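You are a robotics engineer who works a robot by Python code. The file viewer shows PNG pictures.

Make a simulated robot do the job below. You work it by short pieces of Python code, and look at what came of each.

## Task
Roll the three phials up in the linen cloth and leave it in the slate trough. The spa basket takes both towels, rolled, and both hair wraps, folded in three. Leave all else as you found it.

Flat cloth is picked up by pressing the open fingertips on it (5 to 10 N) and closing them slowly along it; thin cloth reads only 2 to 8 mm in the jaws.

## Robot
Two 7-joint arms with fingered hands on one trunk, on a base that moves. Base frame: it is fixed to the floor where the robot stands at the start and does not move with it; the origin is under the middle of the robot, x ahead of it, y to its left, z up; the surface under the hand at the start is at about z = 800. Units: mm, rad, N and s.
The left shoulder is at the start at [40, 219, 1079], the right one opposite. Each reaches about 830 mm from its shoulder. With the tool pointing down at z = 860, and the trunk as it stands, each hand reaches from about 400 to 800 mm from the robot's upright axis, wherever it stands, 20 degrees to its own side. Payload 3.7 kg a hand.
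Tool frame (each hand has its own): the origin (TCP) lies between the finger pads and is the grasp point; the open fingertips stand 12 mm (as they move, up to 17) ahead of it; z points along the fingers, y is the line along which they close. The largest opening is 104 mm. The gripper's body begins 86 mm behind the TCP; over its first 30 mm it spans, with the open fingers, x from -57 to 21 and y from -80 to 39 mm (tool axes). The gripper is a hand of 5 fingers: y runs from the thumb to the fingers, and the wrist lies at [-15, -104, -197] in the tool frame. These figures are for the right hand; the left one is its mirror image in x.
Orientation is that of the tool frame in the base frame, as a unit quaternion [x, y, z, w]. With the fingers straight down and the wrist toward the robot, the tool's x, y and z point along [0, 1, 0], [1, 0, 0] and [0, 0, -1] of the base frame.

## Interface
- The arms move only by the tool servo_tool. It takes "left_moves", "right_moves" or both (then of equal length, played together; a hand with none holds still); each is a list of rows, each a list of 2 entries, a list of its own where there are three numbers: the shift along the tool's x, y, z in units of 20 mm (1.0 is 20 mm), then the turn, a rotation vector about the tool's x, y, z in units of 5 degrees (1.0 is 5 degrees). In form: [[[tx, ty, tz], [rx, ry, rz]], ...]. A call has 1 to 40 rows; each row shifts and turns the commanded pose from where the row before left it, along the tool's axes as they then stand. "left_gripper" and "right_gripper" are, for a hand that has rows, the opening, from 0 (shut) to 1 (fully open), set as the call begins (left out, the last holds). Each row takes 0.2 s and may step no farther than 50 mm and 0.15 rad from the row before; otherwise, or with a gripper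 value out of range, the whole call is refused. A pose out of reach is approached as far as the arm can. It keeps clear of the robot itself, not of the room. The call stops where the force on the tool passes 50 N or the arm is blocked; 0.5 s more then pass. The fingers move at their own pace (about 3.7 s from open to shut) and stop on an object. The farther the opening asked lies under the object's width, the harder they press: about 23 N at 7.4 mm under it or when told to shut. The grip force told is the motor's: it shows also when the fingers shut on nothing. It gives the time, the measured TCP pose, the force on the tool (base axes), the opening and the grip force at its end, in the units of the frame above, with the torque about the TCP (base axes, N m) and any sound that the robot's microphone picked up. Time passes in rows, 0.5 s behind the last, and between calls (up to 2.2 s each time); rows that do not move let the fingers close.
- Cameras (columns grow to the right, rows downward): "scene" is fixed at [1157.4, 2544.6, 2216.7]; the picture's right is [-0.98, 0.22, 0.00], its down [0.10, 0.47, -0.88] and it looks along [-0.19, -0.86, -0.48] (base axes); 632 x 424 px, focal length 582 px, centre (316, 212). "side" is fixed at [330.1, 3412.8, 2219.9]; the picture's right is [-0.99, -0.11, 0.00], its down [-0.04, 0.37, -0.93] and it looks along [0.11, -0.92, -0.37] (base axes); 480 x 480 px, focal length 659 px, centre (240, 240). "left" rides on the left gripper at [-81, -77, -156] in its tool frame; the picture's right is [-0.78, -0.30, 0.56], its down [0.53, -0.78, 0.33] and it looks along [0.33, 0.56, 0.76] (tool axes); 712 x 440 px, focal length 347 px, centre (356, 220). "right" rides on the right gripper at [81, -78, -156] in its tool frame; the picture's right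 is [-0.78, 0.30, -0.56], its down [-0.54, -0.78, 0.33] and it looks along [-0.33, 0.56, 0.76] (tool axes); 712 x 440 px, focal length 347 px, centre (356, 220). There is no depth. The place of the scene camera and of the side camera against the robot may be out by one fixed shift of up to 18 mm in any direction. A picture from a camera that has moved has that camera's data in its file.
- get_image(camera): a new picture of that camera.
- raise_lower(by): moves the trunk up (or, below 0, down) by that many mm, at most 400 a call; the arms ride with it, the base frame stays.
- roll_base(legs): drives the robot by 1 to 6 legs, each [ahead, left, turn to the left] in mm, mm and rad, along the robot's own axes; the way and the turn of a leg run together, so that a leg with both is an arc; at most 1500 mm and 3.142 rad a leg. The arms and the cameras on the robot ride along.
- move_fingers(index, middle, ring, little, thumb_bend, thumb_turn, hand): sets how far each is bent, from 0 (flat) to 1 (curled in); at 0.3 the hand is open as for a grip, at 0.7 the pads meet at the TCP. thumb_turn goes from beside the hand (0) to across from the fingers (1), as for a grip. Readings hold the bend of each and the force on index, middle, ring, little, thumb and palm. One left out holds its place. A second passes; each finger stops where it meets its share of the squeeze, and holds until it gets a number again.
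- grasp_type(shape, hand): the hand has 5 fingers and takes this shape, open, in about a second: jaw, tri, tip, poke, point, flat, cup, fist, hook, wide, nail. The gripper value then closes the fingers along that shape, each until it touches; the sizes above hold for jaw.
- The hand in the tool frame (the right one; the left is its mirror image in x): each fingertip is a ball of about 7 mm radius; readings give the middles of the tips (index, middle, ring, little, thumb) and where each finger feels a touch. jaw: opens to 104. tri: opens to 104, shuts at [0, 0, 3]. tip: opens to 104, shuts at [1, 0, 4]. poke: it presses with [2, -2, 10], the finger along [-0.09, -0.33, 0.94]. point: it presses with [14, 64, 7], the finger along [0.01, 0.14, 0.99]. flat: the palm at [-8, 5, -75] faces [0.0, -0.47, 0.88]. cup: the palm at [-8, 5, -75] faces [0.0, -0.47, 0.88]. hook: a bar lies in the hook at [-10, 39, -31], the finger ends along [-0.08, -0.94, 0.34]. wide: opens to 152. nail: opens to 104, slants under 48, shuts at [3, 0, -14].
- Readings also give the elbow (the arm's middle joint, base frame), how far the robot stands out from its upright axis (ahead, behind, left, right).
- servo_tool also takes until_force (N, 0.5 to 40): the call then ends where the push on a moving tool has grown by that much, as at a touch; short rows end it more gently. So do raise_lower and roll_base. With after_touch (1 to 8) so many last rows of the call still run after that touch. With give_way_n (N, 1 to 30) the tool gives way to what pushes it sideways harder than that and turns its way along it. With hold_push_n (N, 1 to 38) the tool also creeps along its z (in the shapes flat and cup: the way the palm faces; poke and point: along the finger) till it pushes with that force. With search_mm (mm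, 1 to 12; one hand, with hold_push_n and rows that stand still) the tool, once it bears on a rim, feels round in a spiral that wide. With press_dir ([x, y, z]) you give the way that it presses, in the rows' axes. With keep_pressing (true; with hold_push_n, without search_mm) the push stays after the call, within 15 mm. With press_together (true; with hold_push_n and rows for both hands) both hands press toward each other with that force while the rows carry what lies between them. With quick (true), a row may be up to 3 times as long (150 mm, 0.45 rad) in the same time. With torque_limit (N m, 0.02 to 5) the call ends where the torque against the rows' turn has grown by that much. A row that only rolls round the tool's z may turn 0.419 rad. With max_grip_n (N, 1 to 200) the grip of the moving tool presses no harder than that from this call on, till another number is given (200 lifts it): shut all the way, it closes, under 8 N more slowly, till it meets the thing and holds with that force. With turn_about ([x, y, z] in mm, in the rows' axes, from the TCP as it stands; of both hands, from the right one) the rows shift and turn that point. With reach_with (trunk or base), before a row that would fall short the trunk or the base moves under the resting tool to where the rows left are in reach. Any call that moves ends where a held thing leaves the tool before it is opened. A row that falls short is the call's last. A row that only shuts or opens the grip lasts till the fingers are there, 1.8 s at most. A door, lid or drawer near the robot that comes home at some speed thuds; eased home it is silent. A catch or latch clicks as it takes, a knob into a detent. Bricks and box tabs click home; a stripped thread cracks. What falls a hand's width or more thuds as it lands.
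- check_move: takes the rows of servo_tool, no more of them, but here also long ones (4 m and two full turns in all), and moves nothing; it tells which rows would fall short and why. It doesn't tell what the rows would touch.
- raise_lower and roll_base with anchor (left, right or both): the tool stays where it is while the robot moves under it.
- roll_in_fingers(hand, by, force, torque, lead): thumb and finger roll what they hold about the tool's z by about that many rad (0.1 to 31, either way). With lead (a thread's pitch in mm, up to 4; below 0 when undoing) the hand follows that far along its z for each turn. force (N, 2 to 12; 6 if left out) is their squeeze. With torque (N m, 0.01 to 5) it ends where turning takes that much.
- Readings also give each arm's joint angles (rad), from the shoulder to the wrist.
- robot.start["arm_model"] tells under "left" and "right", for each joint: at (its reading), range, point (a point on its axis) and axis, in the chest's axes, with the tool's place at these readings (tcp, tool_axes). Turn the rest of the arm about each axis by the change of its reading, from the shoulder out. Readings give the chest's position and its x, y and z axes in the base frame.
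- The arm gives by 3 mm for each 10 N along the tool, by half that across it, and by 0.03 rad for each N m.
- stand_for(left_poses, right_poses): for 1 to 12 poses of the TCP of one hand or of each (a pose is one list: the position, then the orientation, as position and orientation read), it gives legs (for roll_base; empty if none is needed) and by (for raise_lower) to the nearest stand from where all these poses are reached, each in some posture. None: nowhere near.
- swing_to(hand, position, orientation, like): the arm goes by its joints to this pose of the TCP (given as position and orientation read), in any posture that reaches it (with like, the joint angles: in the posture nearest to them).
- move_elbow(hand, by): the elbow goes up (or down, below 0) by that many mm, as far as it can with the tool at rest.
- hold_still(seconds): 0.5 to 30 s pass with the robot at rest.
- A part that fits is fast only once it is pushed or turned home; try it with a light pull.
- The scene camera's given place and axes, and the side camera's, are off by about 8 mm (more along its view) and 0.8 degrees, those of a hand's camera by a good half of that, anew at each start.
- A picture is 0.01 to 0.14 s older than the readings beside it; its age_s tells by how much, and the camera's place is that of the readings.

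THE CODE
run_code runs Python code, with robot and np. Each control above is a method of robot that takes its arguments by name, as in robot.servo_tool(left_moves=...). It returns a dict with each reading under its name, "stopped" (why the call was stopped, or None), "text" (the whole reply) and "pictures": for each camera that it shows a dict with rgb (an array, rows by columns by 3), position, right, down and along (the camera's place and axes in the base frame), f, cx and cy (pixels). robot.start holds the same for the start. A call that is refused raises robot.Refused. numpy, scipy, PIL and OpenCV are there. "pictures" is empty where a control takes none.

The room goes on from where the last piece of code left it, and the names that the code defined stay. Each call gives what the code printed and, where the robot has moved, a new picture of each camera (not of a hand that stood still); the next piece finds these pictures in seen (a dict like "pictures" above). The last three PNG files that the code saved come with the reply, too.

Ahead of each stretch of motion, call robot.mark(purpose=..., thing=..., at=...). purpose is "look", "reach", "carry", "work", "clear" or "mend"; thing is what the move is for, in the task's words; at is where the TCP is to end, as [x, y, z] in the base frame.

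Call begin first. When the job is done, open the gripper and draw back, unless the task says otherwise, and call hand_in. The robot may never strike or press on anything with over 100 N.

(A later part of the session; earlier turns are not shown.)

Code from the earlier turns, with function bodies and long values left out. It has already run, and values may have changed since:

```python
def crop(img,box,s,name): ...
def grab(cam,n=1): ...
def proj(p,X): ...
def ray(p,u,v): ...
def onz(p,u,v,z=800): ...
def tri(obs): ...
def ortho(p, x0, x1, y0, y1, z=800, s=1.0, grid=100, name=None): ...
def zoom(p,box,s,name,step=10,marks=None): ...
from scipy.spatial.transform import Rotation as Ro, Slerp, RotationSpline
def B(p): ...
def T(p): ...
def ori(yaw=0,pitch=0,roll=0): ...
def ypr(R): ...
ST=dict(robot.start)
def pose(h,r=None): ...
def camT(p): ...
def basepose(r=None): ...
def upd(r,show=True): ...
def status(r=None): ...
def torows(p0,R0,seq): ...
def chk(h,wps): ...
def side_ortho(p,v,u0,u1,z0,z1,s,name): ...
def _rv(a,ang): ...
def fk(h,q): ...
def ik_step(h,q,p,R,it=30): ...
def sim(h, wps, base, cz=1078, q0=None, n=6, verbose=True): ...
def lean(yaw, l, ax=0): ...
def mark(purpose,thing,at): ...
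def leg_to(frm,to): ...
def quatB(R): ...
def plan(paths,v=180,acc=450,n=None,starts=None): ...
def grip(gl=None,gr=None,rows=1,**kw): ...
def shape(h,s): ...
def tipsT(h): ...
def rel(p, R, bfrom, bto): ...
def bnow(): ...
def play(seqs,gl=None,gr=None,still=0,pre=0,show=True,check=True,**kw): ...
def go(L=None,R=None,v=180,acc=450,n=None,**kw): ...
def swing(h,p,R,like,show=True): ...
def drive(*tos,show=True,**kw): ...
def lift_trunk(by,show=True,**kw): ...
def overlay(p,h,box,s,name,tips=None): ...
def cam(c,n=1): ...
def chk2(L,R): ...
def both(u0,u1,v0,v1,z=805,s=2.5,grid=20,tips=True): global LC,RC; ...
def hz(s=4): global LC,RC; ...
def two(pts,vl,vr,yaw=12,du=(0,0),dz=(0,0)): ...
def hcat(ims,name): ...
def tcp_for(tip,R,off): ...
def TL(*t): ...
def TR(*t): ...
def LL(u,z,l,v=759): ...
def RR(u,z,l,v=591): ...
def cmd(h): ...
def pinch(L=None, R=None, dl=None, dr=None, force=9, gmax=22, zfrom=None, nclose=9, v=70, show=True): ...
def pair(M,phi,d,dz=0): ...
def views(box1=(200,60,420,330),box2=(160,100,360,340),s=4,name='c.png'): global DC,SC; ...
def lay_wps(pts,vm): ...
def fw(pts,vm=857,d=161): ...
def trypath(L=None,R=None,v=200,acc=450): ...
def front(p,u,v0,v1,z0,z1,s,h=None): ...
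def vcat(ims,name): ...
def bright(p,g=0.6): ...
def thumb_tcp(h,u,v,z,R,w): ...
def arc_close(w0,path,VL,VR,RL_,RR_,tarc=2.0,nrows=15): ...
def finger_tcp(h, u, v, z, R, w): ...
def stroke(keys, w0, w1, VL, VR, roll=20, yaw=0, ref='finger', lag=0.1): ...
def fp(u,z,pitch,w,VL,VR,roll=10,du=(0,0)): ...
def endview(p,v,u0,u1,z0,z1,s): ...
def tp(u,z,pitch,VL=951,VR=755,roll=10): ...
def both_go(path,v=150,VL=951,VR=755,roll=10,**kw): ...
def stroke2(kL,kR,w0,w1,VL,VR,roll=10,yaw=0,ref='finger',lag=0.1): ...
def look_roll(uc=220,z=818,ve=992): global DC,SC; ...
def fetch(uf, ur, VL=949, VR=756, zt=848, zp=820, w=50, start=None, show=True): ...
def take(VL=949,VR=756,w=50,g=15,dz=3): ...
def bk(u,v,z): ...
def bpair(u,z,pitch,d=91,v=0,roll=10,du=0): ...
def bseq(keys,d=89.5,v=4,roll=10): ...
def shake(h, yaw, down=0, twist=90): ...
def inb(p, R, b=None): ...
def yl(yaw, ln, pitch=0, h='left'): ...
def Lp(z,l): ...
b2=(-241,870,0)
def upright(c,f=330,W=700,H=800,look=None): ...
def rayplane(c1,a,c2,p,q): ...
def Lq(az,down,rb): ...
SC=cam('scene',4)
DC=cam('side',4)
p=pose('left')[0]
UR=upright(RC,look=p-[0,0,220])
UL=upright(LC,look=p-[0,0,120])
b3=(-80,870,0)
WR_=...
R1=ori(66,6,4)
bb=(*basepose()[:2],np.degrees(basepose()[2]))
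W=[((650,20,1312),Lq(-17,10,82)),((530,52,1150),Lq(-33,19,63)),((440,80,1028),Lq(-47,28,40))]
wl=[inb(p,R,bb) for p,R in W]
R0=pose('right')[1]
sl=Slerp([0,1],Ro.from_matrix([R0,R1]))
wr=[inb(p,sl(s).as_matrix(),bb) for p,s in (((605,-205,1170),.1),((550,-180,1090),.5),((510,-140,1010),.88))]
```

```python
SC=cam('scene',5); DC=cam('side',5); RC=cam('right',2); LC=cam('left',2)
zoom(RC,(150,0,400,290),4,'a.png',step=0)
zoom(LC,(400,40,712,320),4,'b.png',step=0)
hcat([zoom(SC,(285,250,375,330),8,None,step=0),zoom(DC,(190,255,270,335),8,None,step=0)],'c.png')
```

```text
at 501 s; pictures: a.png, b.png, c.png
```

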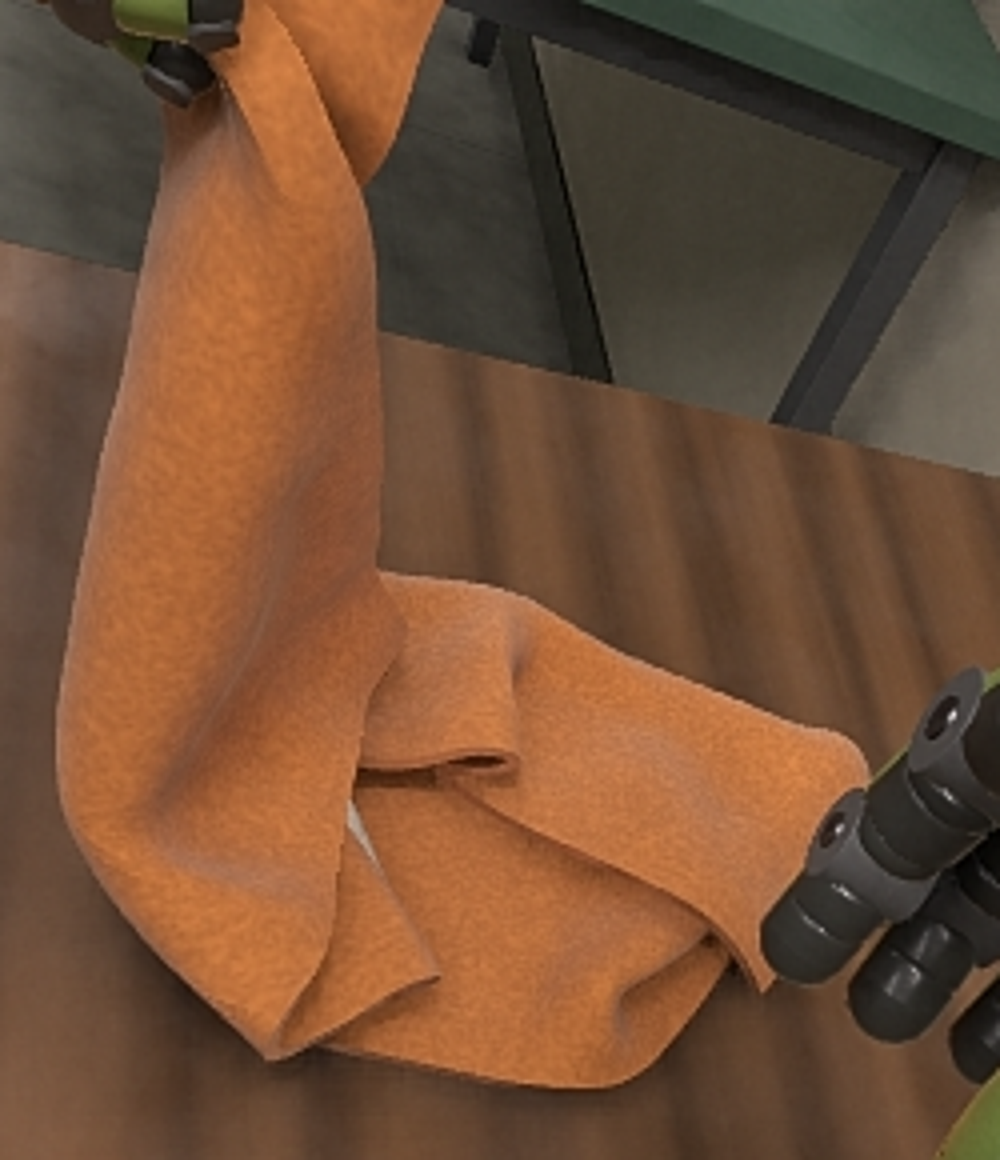

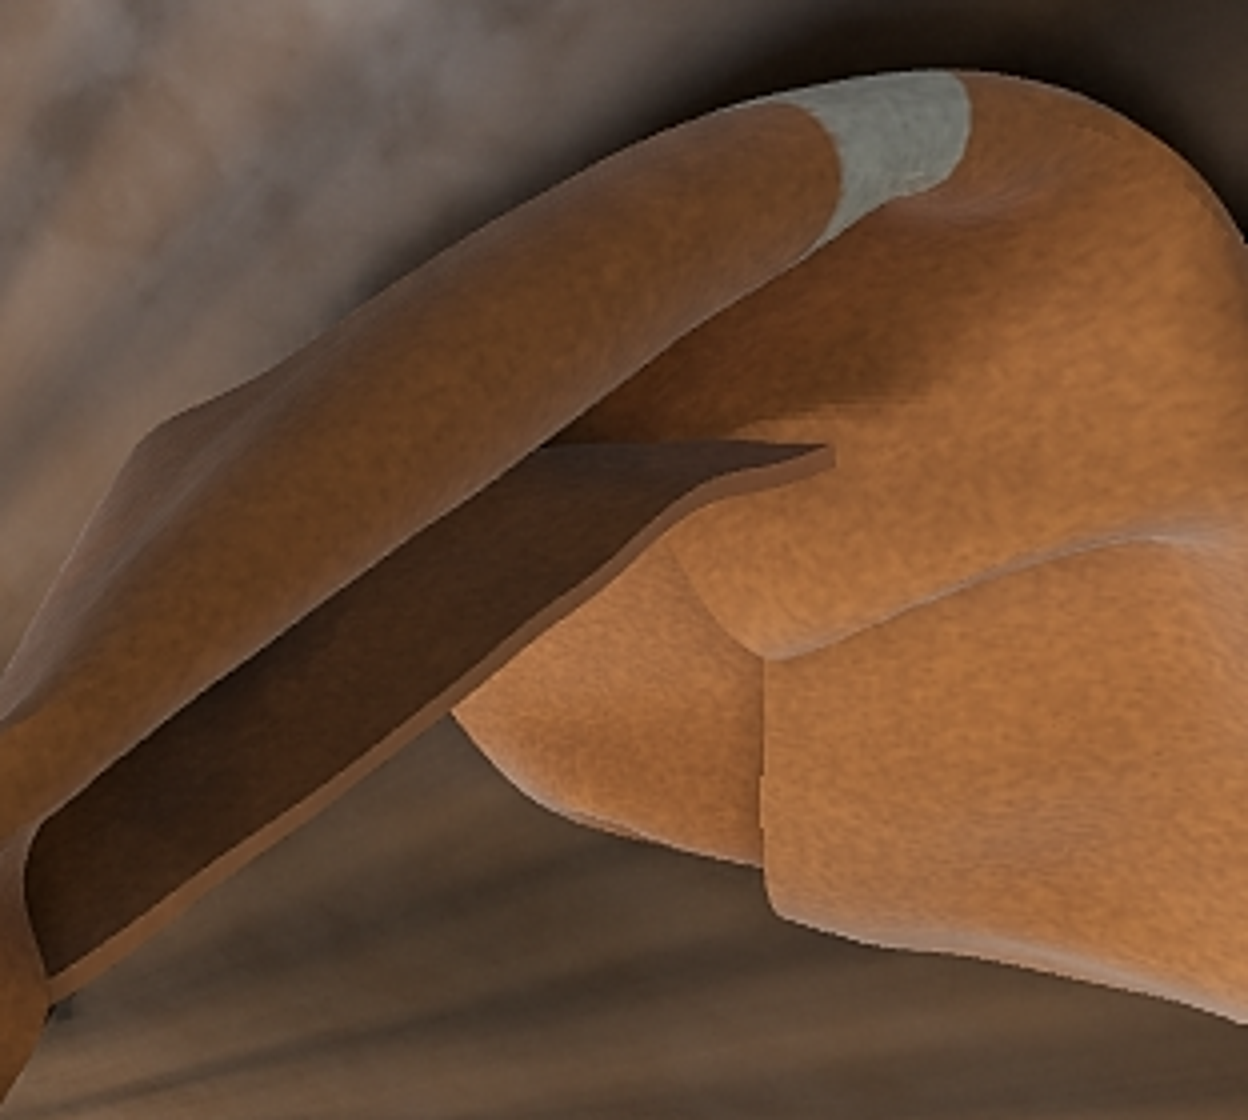

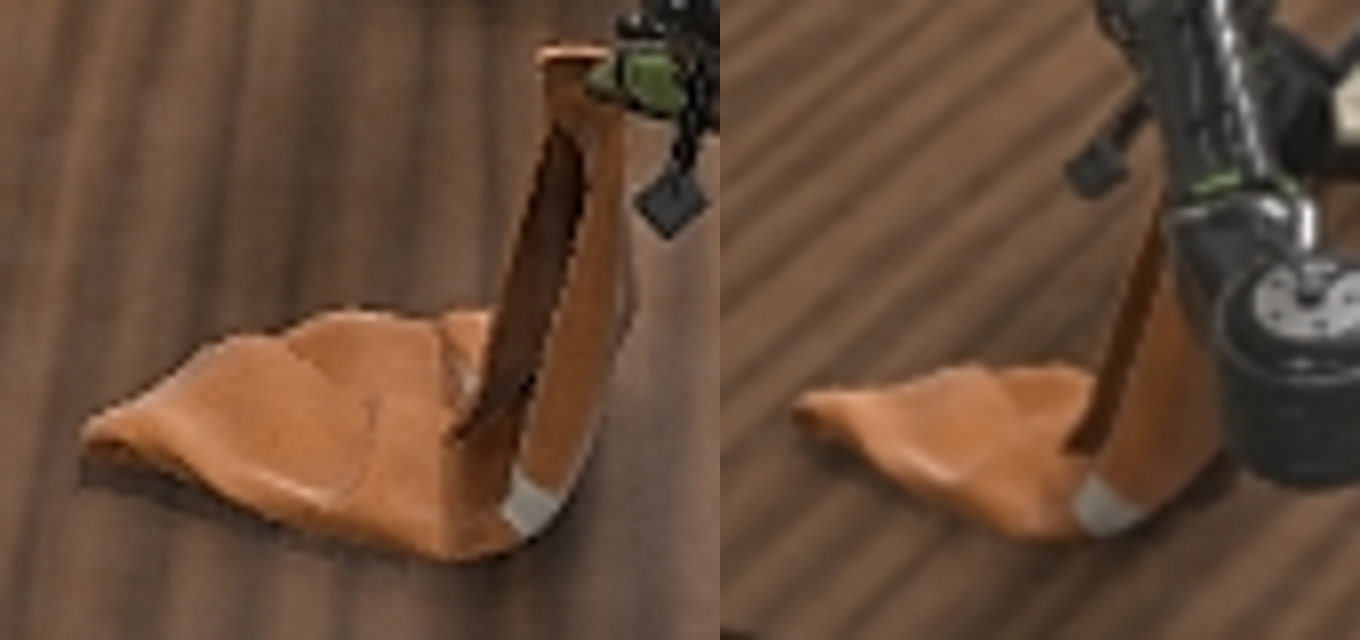

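```python
Bc,e=tri([(LC,608.5,153),(RC,251,155),(SC,341.5,304.6)]); print(Bc,e)
print(tri([(LC,608.5,153),(RC,251,155)]))
# AB edge in the left view against its outline in the right view
for a in ((575,165),(540,195),(480,240),(415,287)):
    print(a,rayplane(LC,a,RC,(245,65),(245,140)).round())
print('hem'); 
for a in ((570,151),(540,151)):
    print(a,rayplane(LC,a,RC,(242,175),(232,238)).round())
print(LC['position'],tipsT('left').round(), pose('left')[1].round(2))
print('foot',tri([(LC,620,75),(SC,351,313)]))
```

```text
[439.2 977.1 837.8] [np.float64(4.861239776174879), np.float64(3.9523976359838624), np.float64(6.432679138768443)]
(array([443.3, 978.8, 832.7]), [np.float64(0.36091108765844065), np.float64(0.36091108765862356)])
(575, 165) [432. 967. 850.]
(540, 195) [423. 963. 891.]
(480, 240) [412. 944. 939.]
(415, 287) [401. 921. 986.]
hem
(570, 151) [432. 948. 813.]
(540, 151) [427. 902. 775.]
[ 350.8 1132.8 1085.6] [[ 364.  945. 1015.]
 [ 365.  939. 1029.]
 [ 363.  933. 1043.]
 [ 351.  928. 1058.]
 [ 374.  953. 1024.]] [[-0.2 -0.8  0.6]
 [-0.7 -0.3 -0.7]
 [ 0.7 -0.6 -0.5]]
foot (array([ 399.6, 1024.2,  841.2]), [np.float64(1.940213411760325), np.float64(1.9402134117604424)])
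at 501 s; pictures: none, as the robot has not moved
```

```python
wl=[((335,938,1055),Lq(-54,27,44)),((305,925,1080),Lq(-60,26,46))]
wr=[((470,830,975),ori(78,5,6)),((470,915,935),ori(96,0,4))]
sim('right',wr+[((385,935,900),ori(135,-3,5))],bb,cz=1170)
print(trypath(L=wl,R=wr,v=120,acc=250)[:600])
mark('reach','orange towel',(385,935,900))
go(L=wl,R=wr,v=120,acc=250,gr=0.5,still=1)
SC=cam('scene',4); DC=cam('side',4); RC=cam('right',1); LC=cam('left',1)
hcat([zoom(SC,(285,230,395,330),7,None,step=10),zoom(DC,(190,235,290,335),7,None,step=10)],'c.png')
```

```text
err 0 0.00 q [ 1.18  0.37 -0.88  1.25  1.55 -1.4  -0.63] margin 0.60 j6 elbow [ 248.  549. 1068.] wrist [ 480.  704. 1160.]
  err 0 0.00 q [ 1.3   0.07 -1.08  0.86  1.62 -1.42 -0.97] margin 0.47 j2 elbow [ 273.  644. 1094.] wrist [ 509.  814. 1131.]
  err 0 0.00 q [ 1.33 -0.03 -1.33  0.88  1.83 -1.61 -1.43] margin 0.37 j2 elbow [ 273.  678. 1099.] wrist [ 474.  891. 1100.]
N=12 every row is in reach
t=504.3 stopped: None | base u,v,deg -75 870 0.1 chest z 1169
  L [ 304.8  925.7 1079.3] ypr [-174.6  -41.    55.2] F [ 0.4 -0.2 -1.1] w 0.0 gf 21.6 ff [0.1, 0.0, 0.0, 0.0, 0.1, 0.0] elb [ 171. 1323. 1130.]
  R [468.6 915.1 934.8] ypr [96.  -0.1  4.4] F [-0.2 -0.3  0.5] w 51.2 gf 0.1 ff [0.1, 0.0, 0.0, 0.0, 0.1, 0.0] elb [ 265.  656. 1076.]
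   > left joints allow a turn about the tool's z of: [1.396, -2.793]
   > right joints allow a turn about the tool's z of: [2.967, -0.349]
at 507 s; pictures: scene, right, left, side, c.png
```

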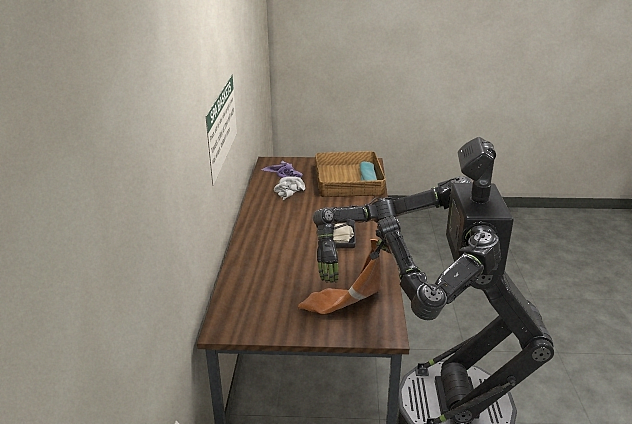

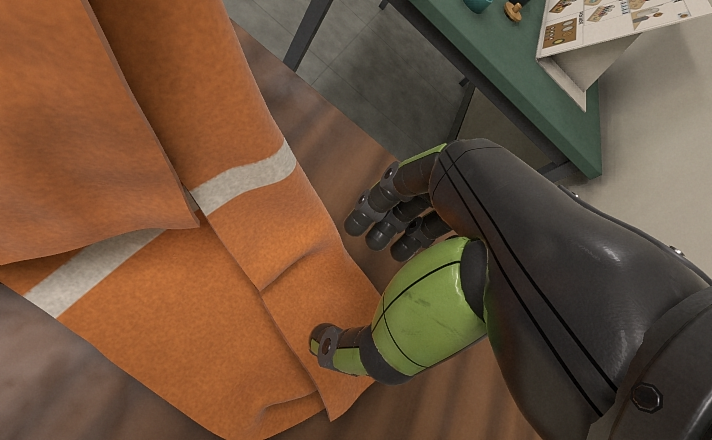

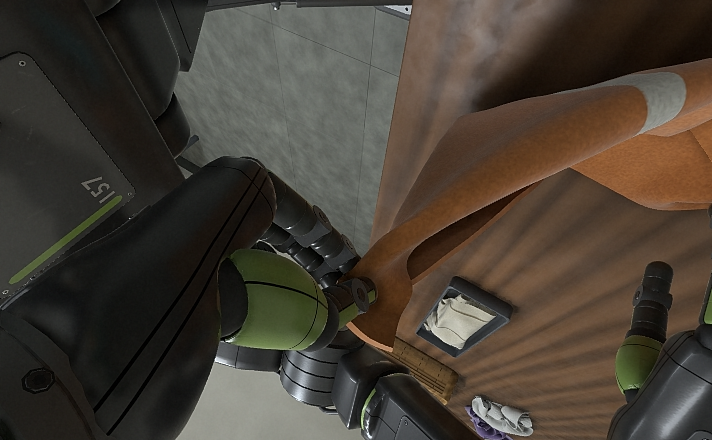

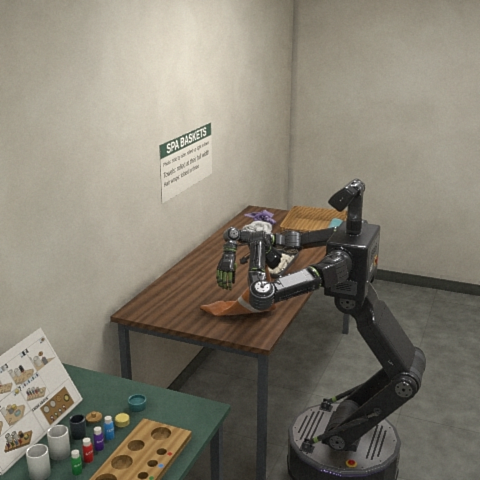

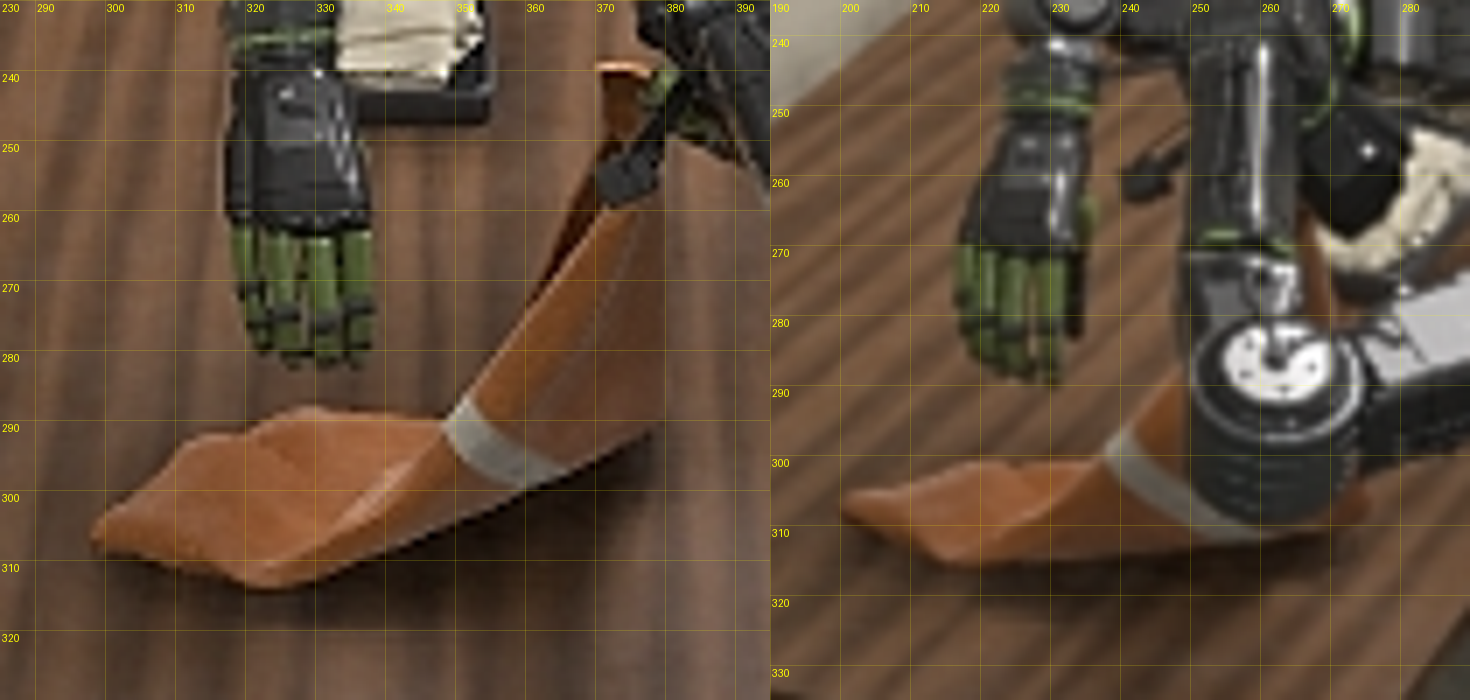

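```python
for a in ((199,226),(150,125),(100,25)):
    X=rayplane(RC,a,LC,(470,243),(540,187)); print(a,X.round(),proj(LC,X).round(),proj(SC,X).round(1))
print('strand stripe left',tri([(RC,287,140),(LC,610,80)]),tri([(RC,287,140),(SC,355,293)]))
print('strand edge at stripe',tri([(RC,193,190),(LC,640,134)]),tri([(RC,207,215),(LC,680,112)]),tri([(RC,193,190),(SC,351,286.5)]))
print(RC['position'])
zoom(RC,(0,0,420,440),2.4,'a.png',step=20); zoom(LC,(380,40,712,330),3.2,'b.png',step=20)
```

```text
(199, 226) [388. 910. 889.] [573. 161.] [353.5 284.6]
(150, 125) [360. 903. 967.] [503. 217.] [361.7 266.9]
(100, 25) [ 346.  899. 1004.] [464. 248.] [365.7 258.2]
strand stripe left (array([383.8, 986.7, 905.2]), [np.float64(13.566372879619406), np.float64(13.566372879619502)]) (array([390.8, 989.2, 906.4]), [np.float64(6.318180179160306), np.float64(6.3181801791603664)])
strand edge at stripe (array([391.1, 938.9, 884.3]), [np.float64(22.245492215310467), np.float64(22.24549221531056)]) (array([405.9, 945.4, 854.2]), [np.float64(25.273014060416873), np.float64(25.273014060416905)]) (array([385.7, 925.4, 892.7]), [np.float64(12.771817502481028), np.float64(12.771817502481186)])
[ 412.9  830.1 1096.6]
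at 507 s; pictures: a.png, b.png
```

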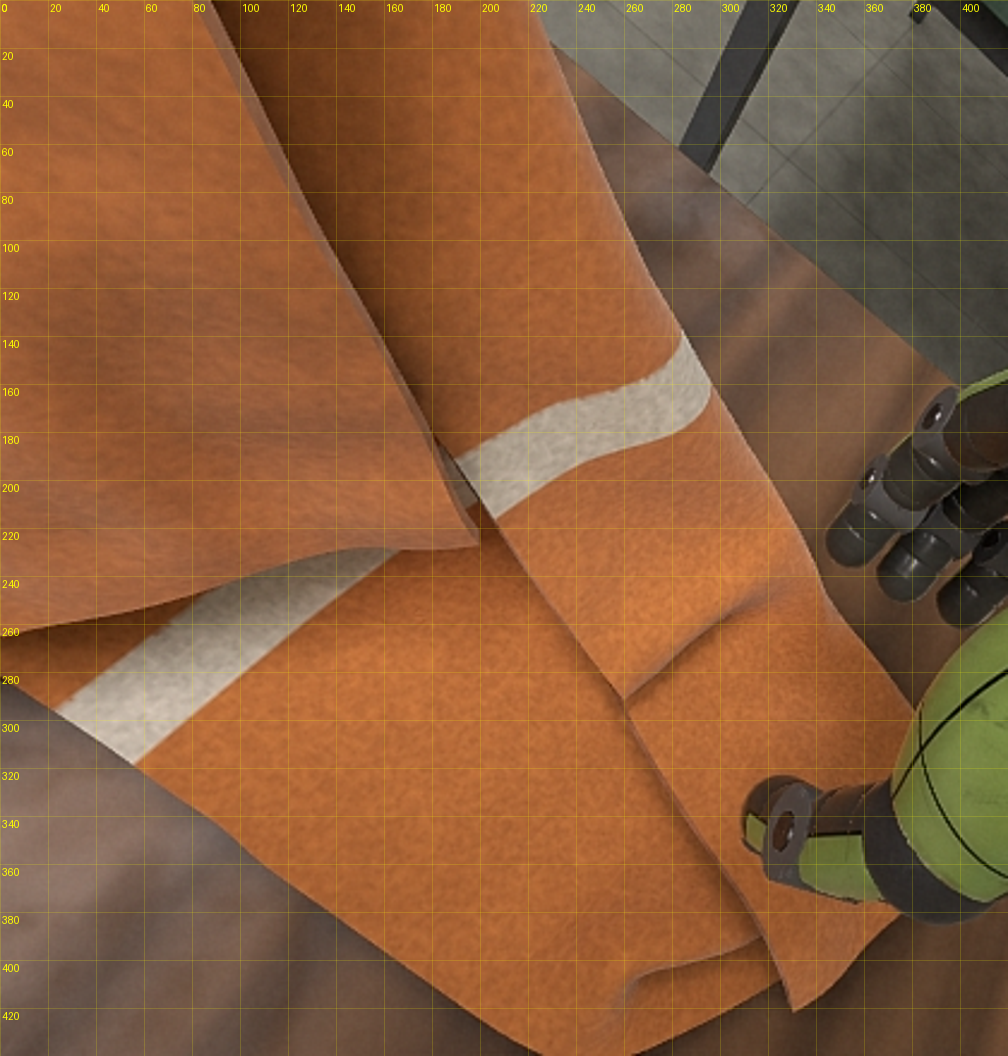

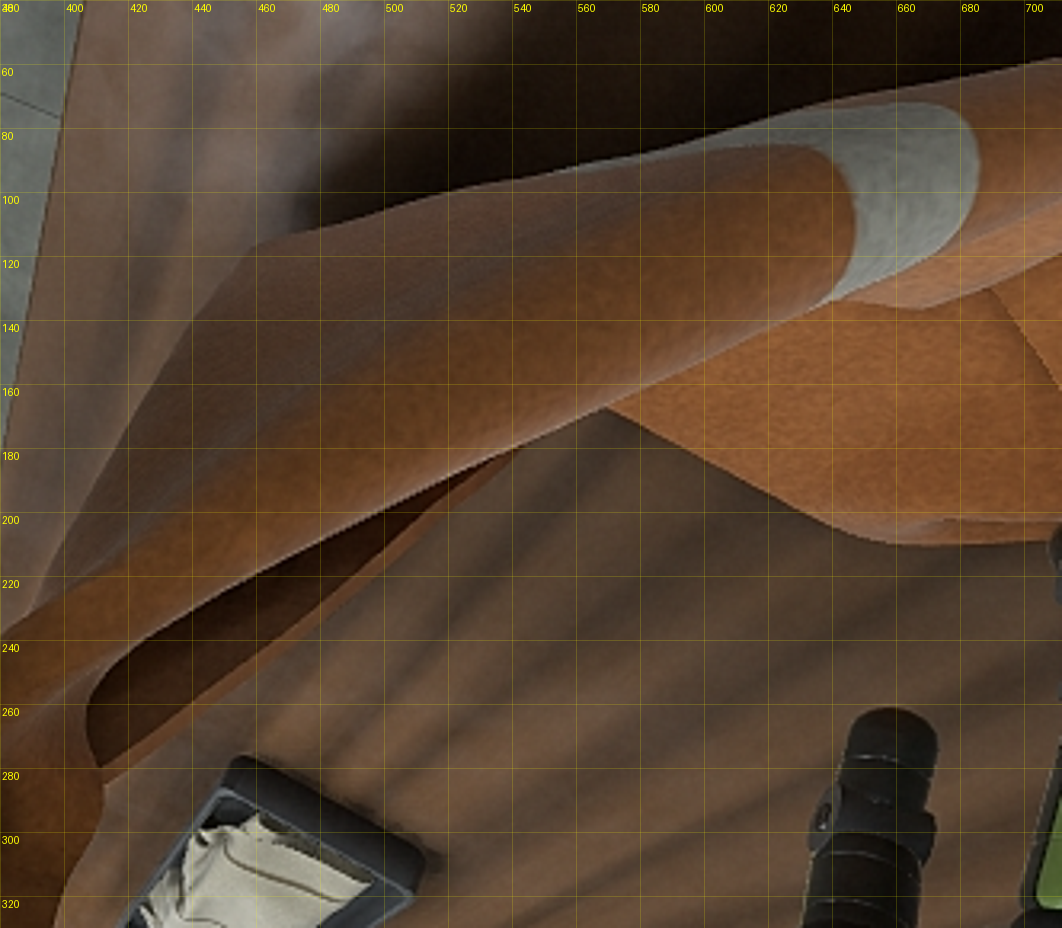

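```python
Rg=ori(101,-3,12)
go(R=[((412,896,918),Rg)],v=90,acc=250,gr=42/104)
RC=cam('right',1); LC=cam('left',1)
print(tipsT('right').round())
zoom(RC,(150,100,450,400),3.2,'a.png',step=20); zoom(LC,(380,40,712,330),3.2,'b.png',step=20)
```

```text
t=508.7 stopped: None | base u,v,deg -75 870 0.1 chest z 1168
  L [ 304.8  925.9 1079.2] ypr [-174.6  -40.9   55.3] F [ 0.3 -0.4 -1. ] w 0.0 gf 21.8 ff [0.0, 0.1, 0.0, 0.0, 0.0, 0.0] elb [ 171. 1323. 1130.]
  R [412.2 896.8 918. ] ypr [101.1  -3.1  12.3] F [-0.3 -0.3  0.5] w 42.6 gf 0.1 ff [0.0, 0.0, 0.0, 0.0, 0.0, 0.1] elb [ 258.  635. 1055.]
   > right joints allow a turn about the tool's z of: [3.142, -0.524]
[[400. 924. 914.]
 [417. 926. 910.]
 [434. 930. 910.]
 [450. 935. 919.]
 [417. 869. 916.]]
at 509 s; pictures: scene, right, side, a.png, b.png
```

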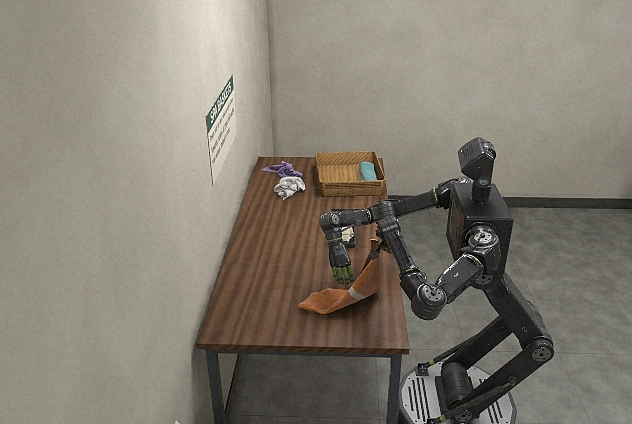

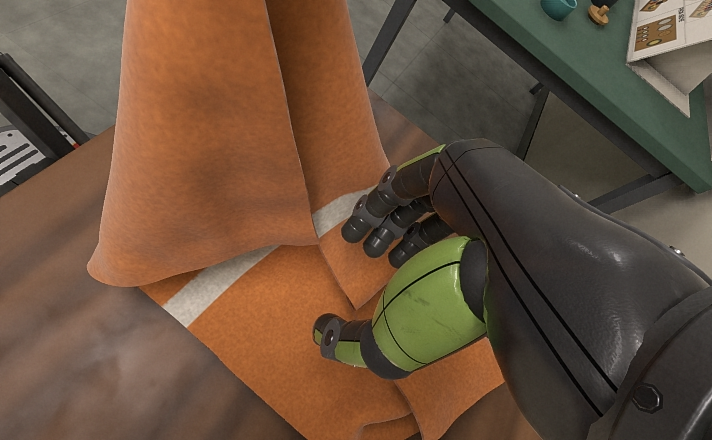

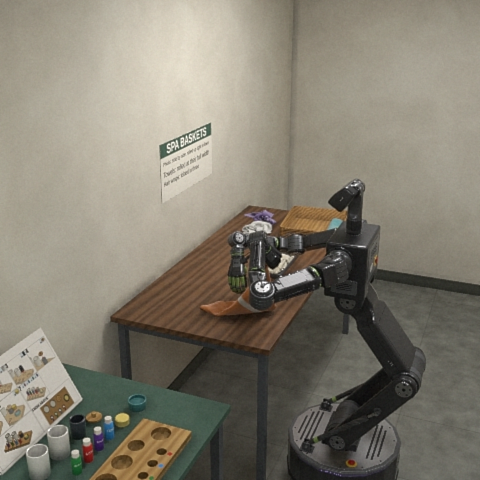

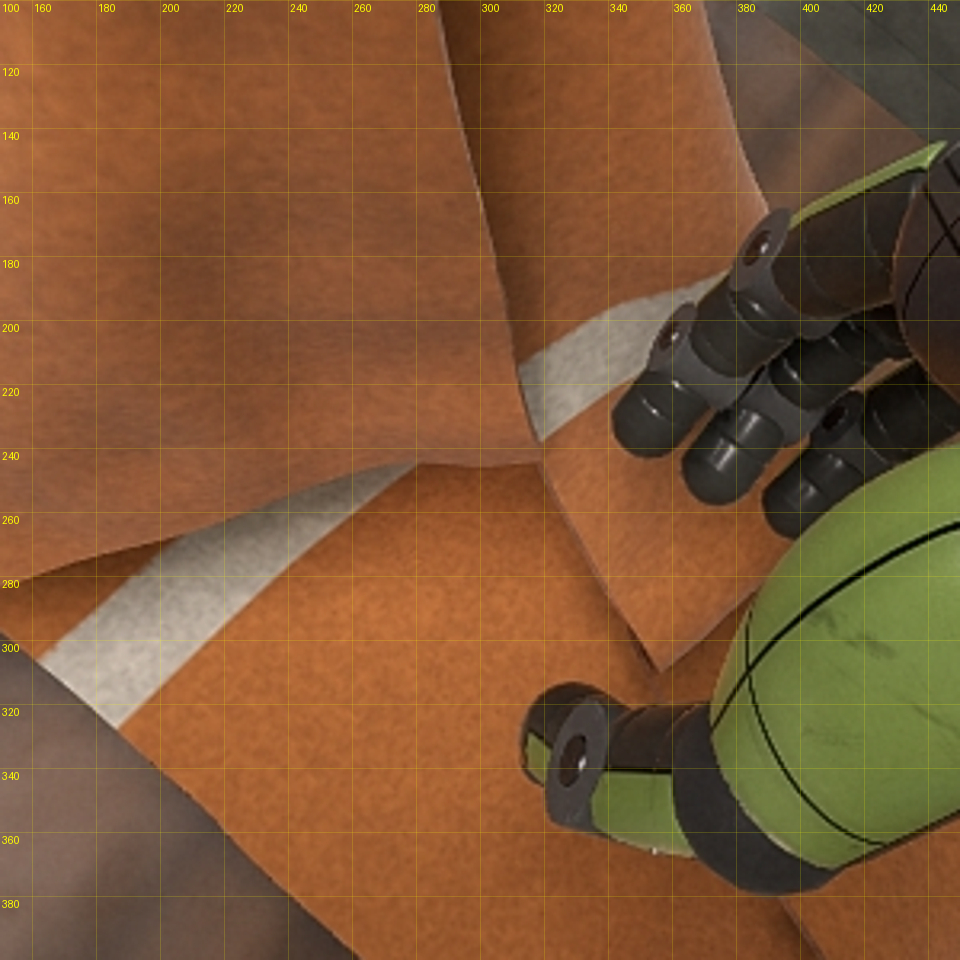

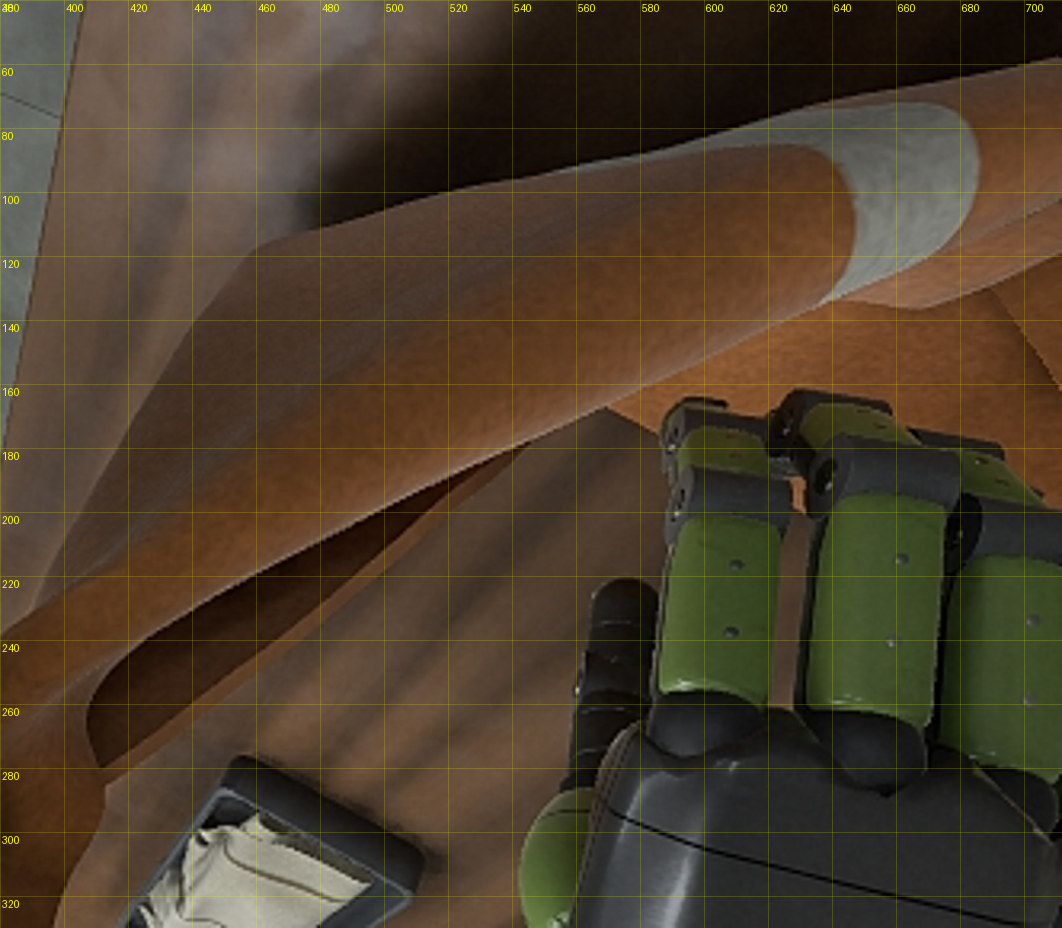

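```python
def movecam(c,h,p1,R1_):
    p0,R0_=pose(h); Q=R1_@R0_.T; d=dict(c); d['position']=np.array(p1)+Q@(c['position']-p0)
    for k in('right','down','along'): d[k]=Q@c[k]
    return d
RP=movecam(RC,'right',(468.6,915.1,934.8),ori(96,-0.1,4.4)); print(RP['position'],RC['position'])
for nm,a,b_ in(('B',(199,227),(319,244)),('stripe L1',(190,192),(311,216)),('stripe L2',(206,215),(318,238)),('fold',(260,292),(356,310)),('stripeR1',(23,296),(163,306)),('stripeR2',(55,318),(187,327))):
    X,e=tri([(RP,*a),(RC,*b_)]); print(nm,X.round(),np.round(e,1),proj(LC,X).round())
for a in ((305,180),(287,100),(268,0)):
    print(rayplane(RC,a,LC,(470,243),(540,187)).round(),rayplane(RC,a,RP,(88,0),(175,175)).round())
```

```text
[ 412.9  829.6 1096.6] [ 384.9  819.9 1091. ]
B [391. 900. 918.] [1.9 1.9] [560. 195.]
stripe L1 [378. 910. 922.] [0.6 0.6] [548. 183.]
stripe L2 [388. 914. 897.] [0.1 0.1] [573. 164.]
fold [447. 915. 832.] [0.2 0.2] [663. 146.]
stripeR1 [333. 841. 828.] [0.2 0.2] [496. 148.]
stripeR2 [354. 839. 829.] [0.1 0.1] [514. 158.]
[366. 909. 951.] [369. 895. 972.]
[349. 903. 996.] [ 353.  894. 1006.]
[ 338.  899. 1027.] [ 342.  891. 1034.]
at 509 s; pictures: none, as the robot has not moved
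```

```python
RP=RC
pl,Rl=cmd('left')
go(L=[(pl+[10,-62,0],Rl)],R=[((418,852,920),Rg)],v=80,acc=200,still=1)
RC=cam('right',1); LC=cam('left',1)
print(tipsT('right').round())
zoom(RC,(150,100,450,400),3.2,'a.png',step=20); zoom(LC,(380,40,712,330),3.2,'b.png',step=20)
```

```text
t=510.1 stopped: None | base u,v,deg -75 870 0.1 chest z 1168
  L [ 314.8  863.3 1079.5] ypr [-174.8  -40.9   54.9] F [ 0.5 -0.3 -1. ] w 0.0 gf 21.7 ff [0.0, 0.0, 0.0, 0.0, 0.1, 0.0] elb [ 217. 1273. 1130.]
  R [418.4 851.1 920.7] ypr [101.   -3.   12.3] F [-0.2 -0.1  0.4] w 42.6 gf 0.0 ff [0.0, 0.0, 0.0, 0.0, 0.1, 0.0] elb [ 254.  604. 1052.]
   > left joints allow a turn about the tool's z of: [1.745, -2.967]
   > right joints allow a turn about the tool's z of: [1.92, -0.698]
[[406. 878. 917.]
 [423. 880. 913.]
 [440. 884. 913.]
 [456. 889. 922.]
 [423. 823. 919.]]
at 511 s; pictures: scene, right, left, side, a.png, b.png
```

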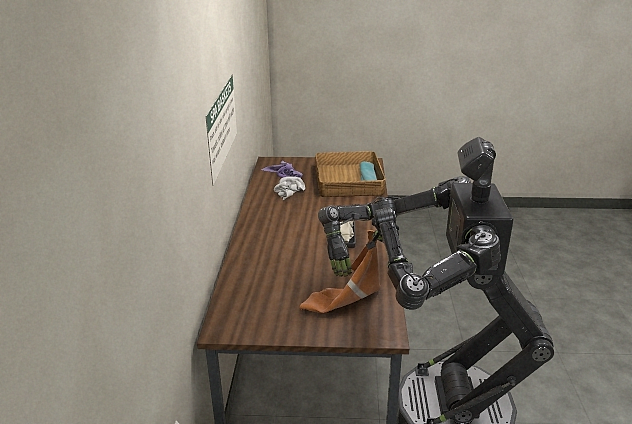

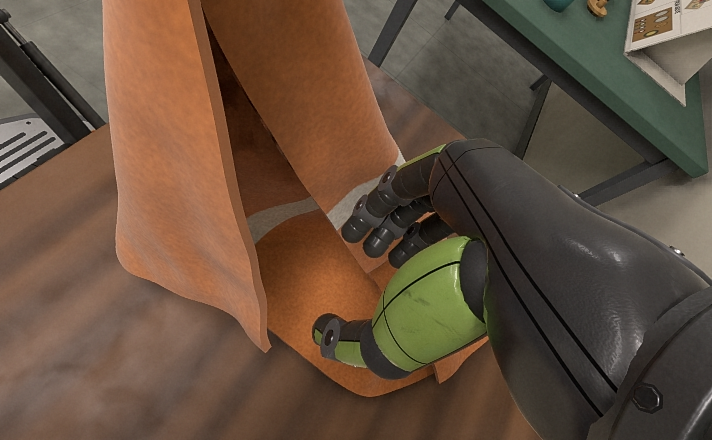

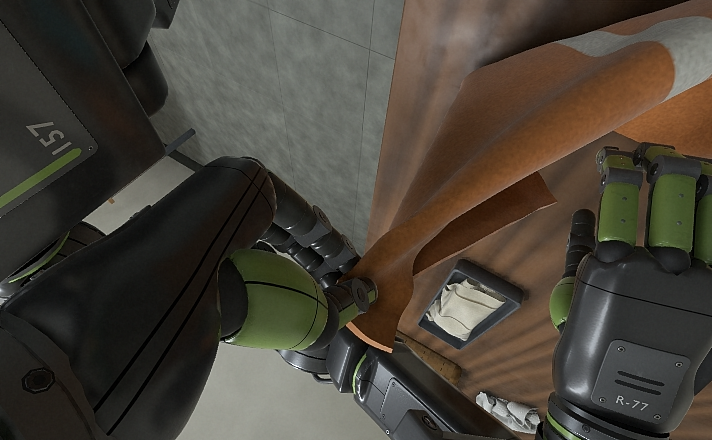

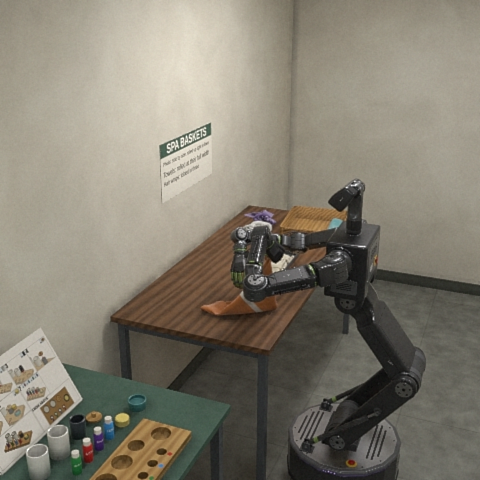

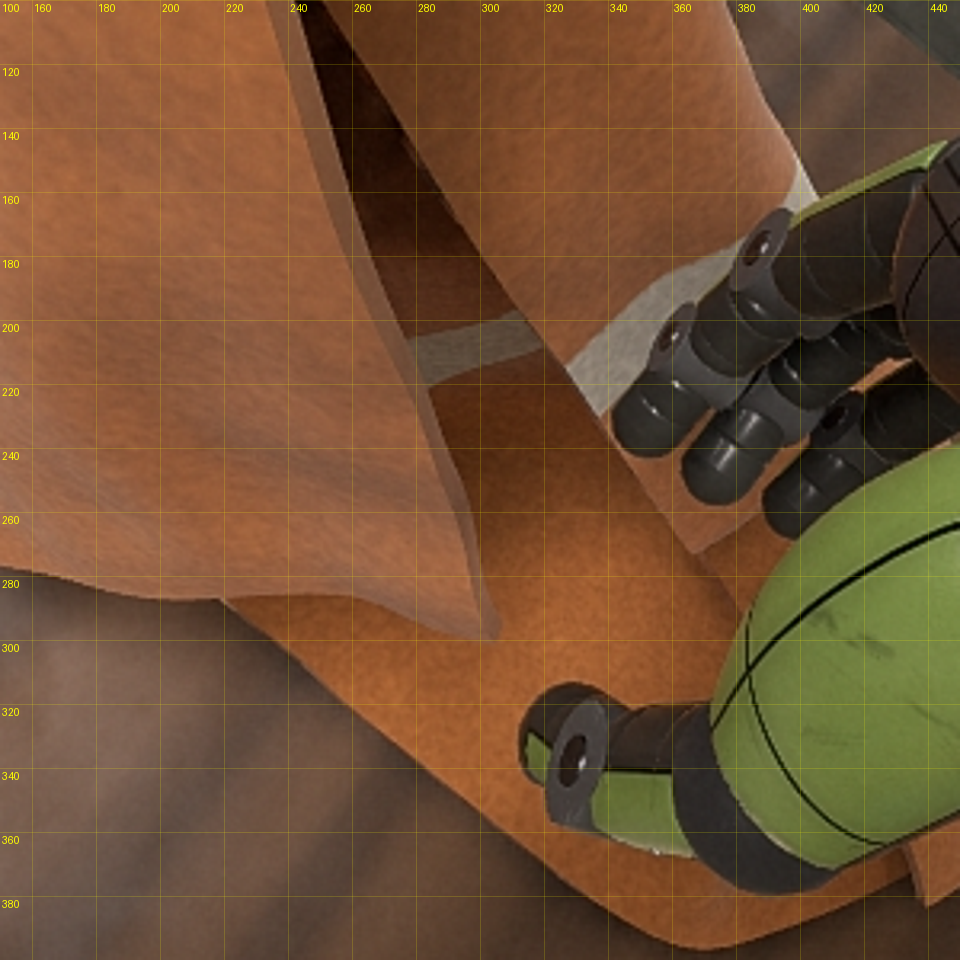

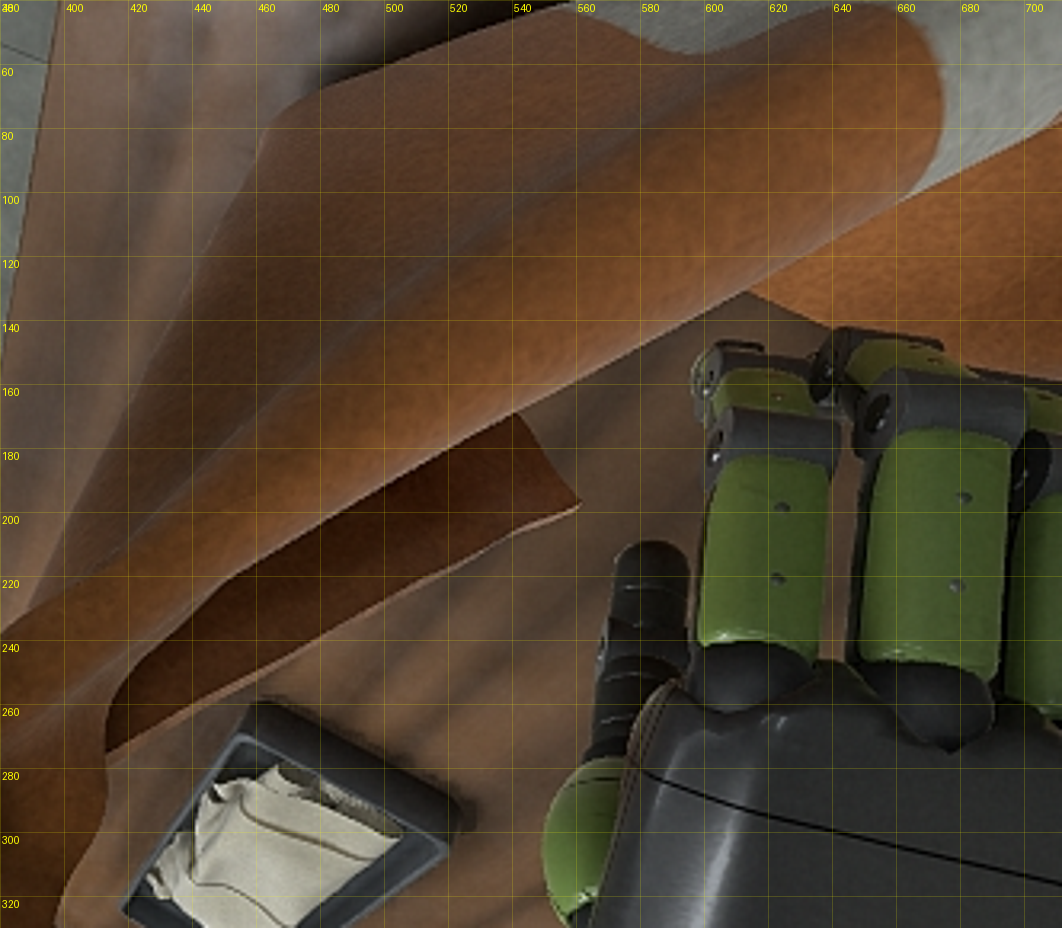

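```python
_=cam('scene',6)
RC=cam('right',1); LC=cam('left',1)
zoom(RC,(100,100,450,400),3,'a.png',step=20); zoom(LC,(380,40,712,330),3.2,'b.png',step=20)
```

```text
at 511 s; pictures: a.png, b.png
```

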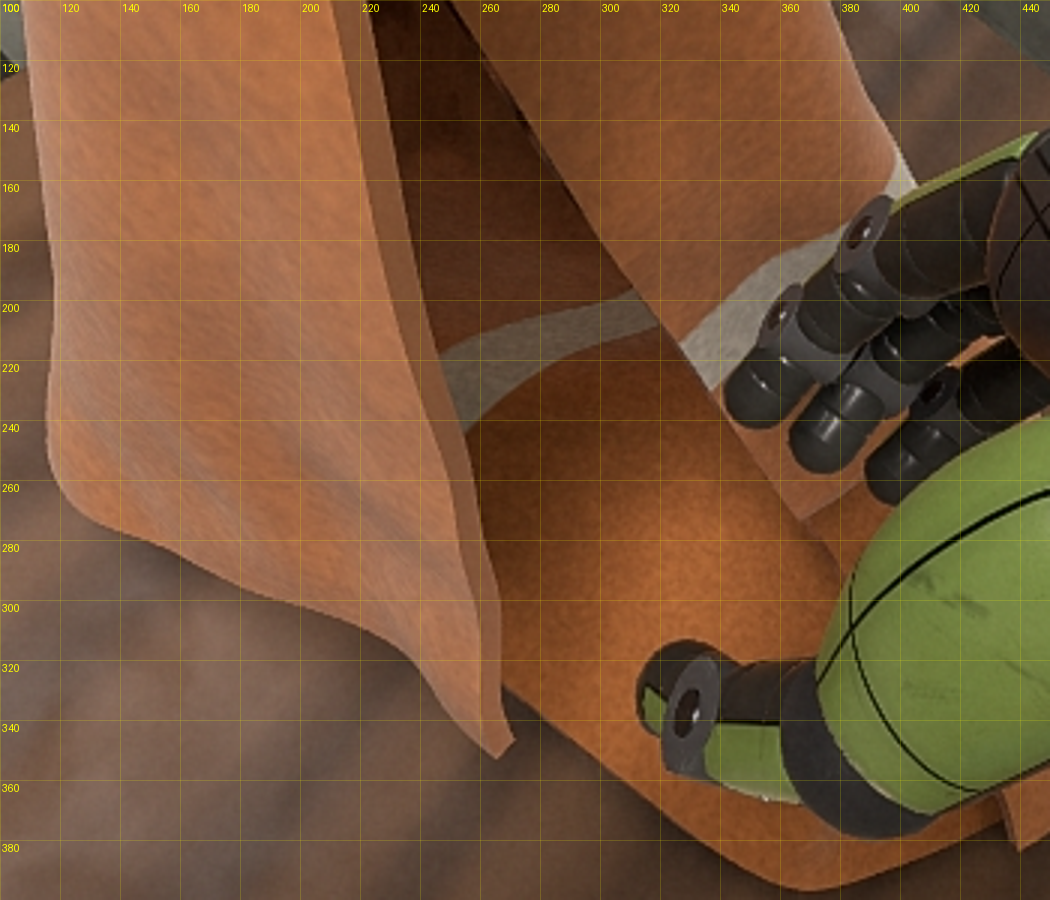

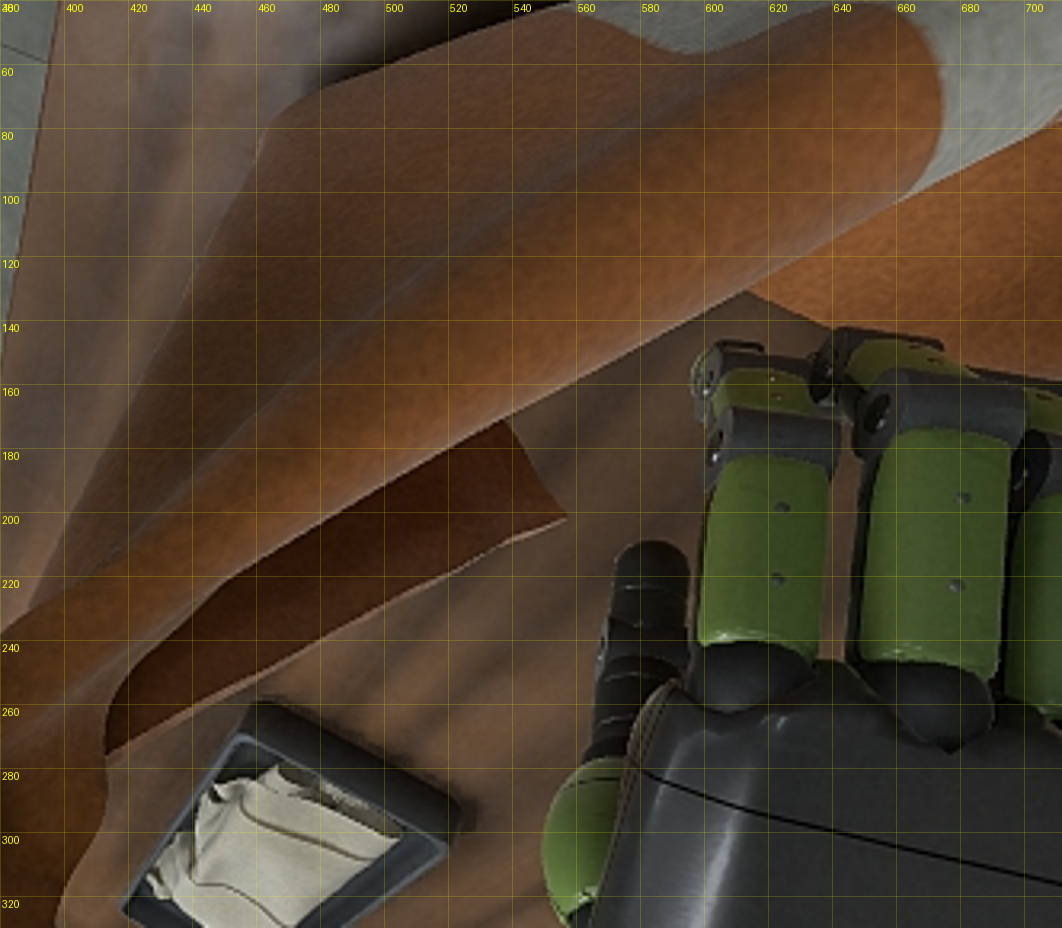

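```python
RC2=cam('right',1); print(np.abs(RC2['rgb'].astype(int)-RC['rgb']).mean())
print('B',tri([(RC,270,349),(LC,557,201)]))
print('edge',[rayplane(RC,a,LC,(470,246),(540,208)).round() for a in((263,290),(240,210),(220,120),(200,10))])
print('hem',[rayplane(RC,a,LC,(557,201),(537,171)).round() for a in((245,332),(230,315),(200,302),(170,291))])
print('thumb check',proj(LC,tipsT('right')[4]),proj(RC,tipsT('right')[4]),tri([(RC,326,328),(LC,583,220)]))
zoom(RC2,(100,100,450,400),3,'a.png',step=20)
```

```text
2.1352038644875724
B (array([409.7, 803.5, 887.6]), [np.float64(0.9526172363681349), np.float64(0.9526172363681449)])
edge [array([387., 815., 934.]), array([365., 821., 979.]), array([ 351.,  827., 1009.]), array([ 340.,  833., 1033.])]
hem [array([392., 805., 872.]), array([379., 809., 864.]), array([357., 809., 842.]), array([332., 807., 816.])]
thumb check [576.7 220.5] [327.2 325.3] (array([426. , 823. , 915.5]), [np.float64(1.6835795409662393), np.float64(1.6835795409662946)])
at 511 s; pictures: a.png
```

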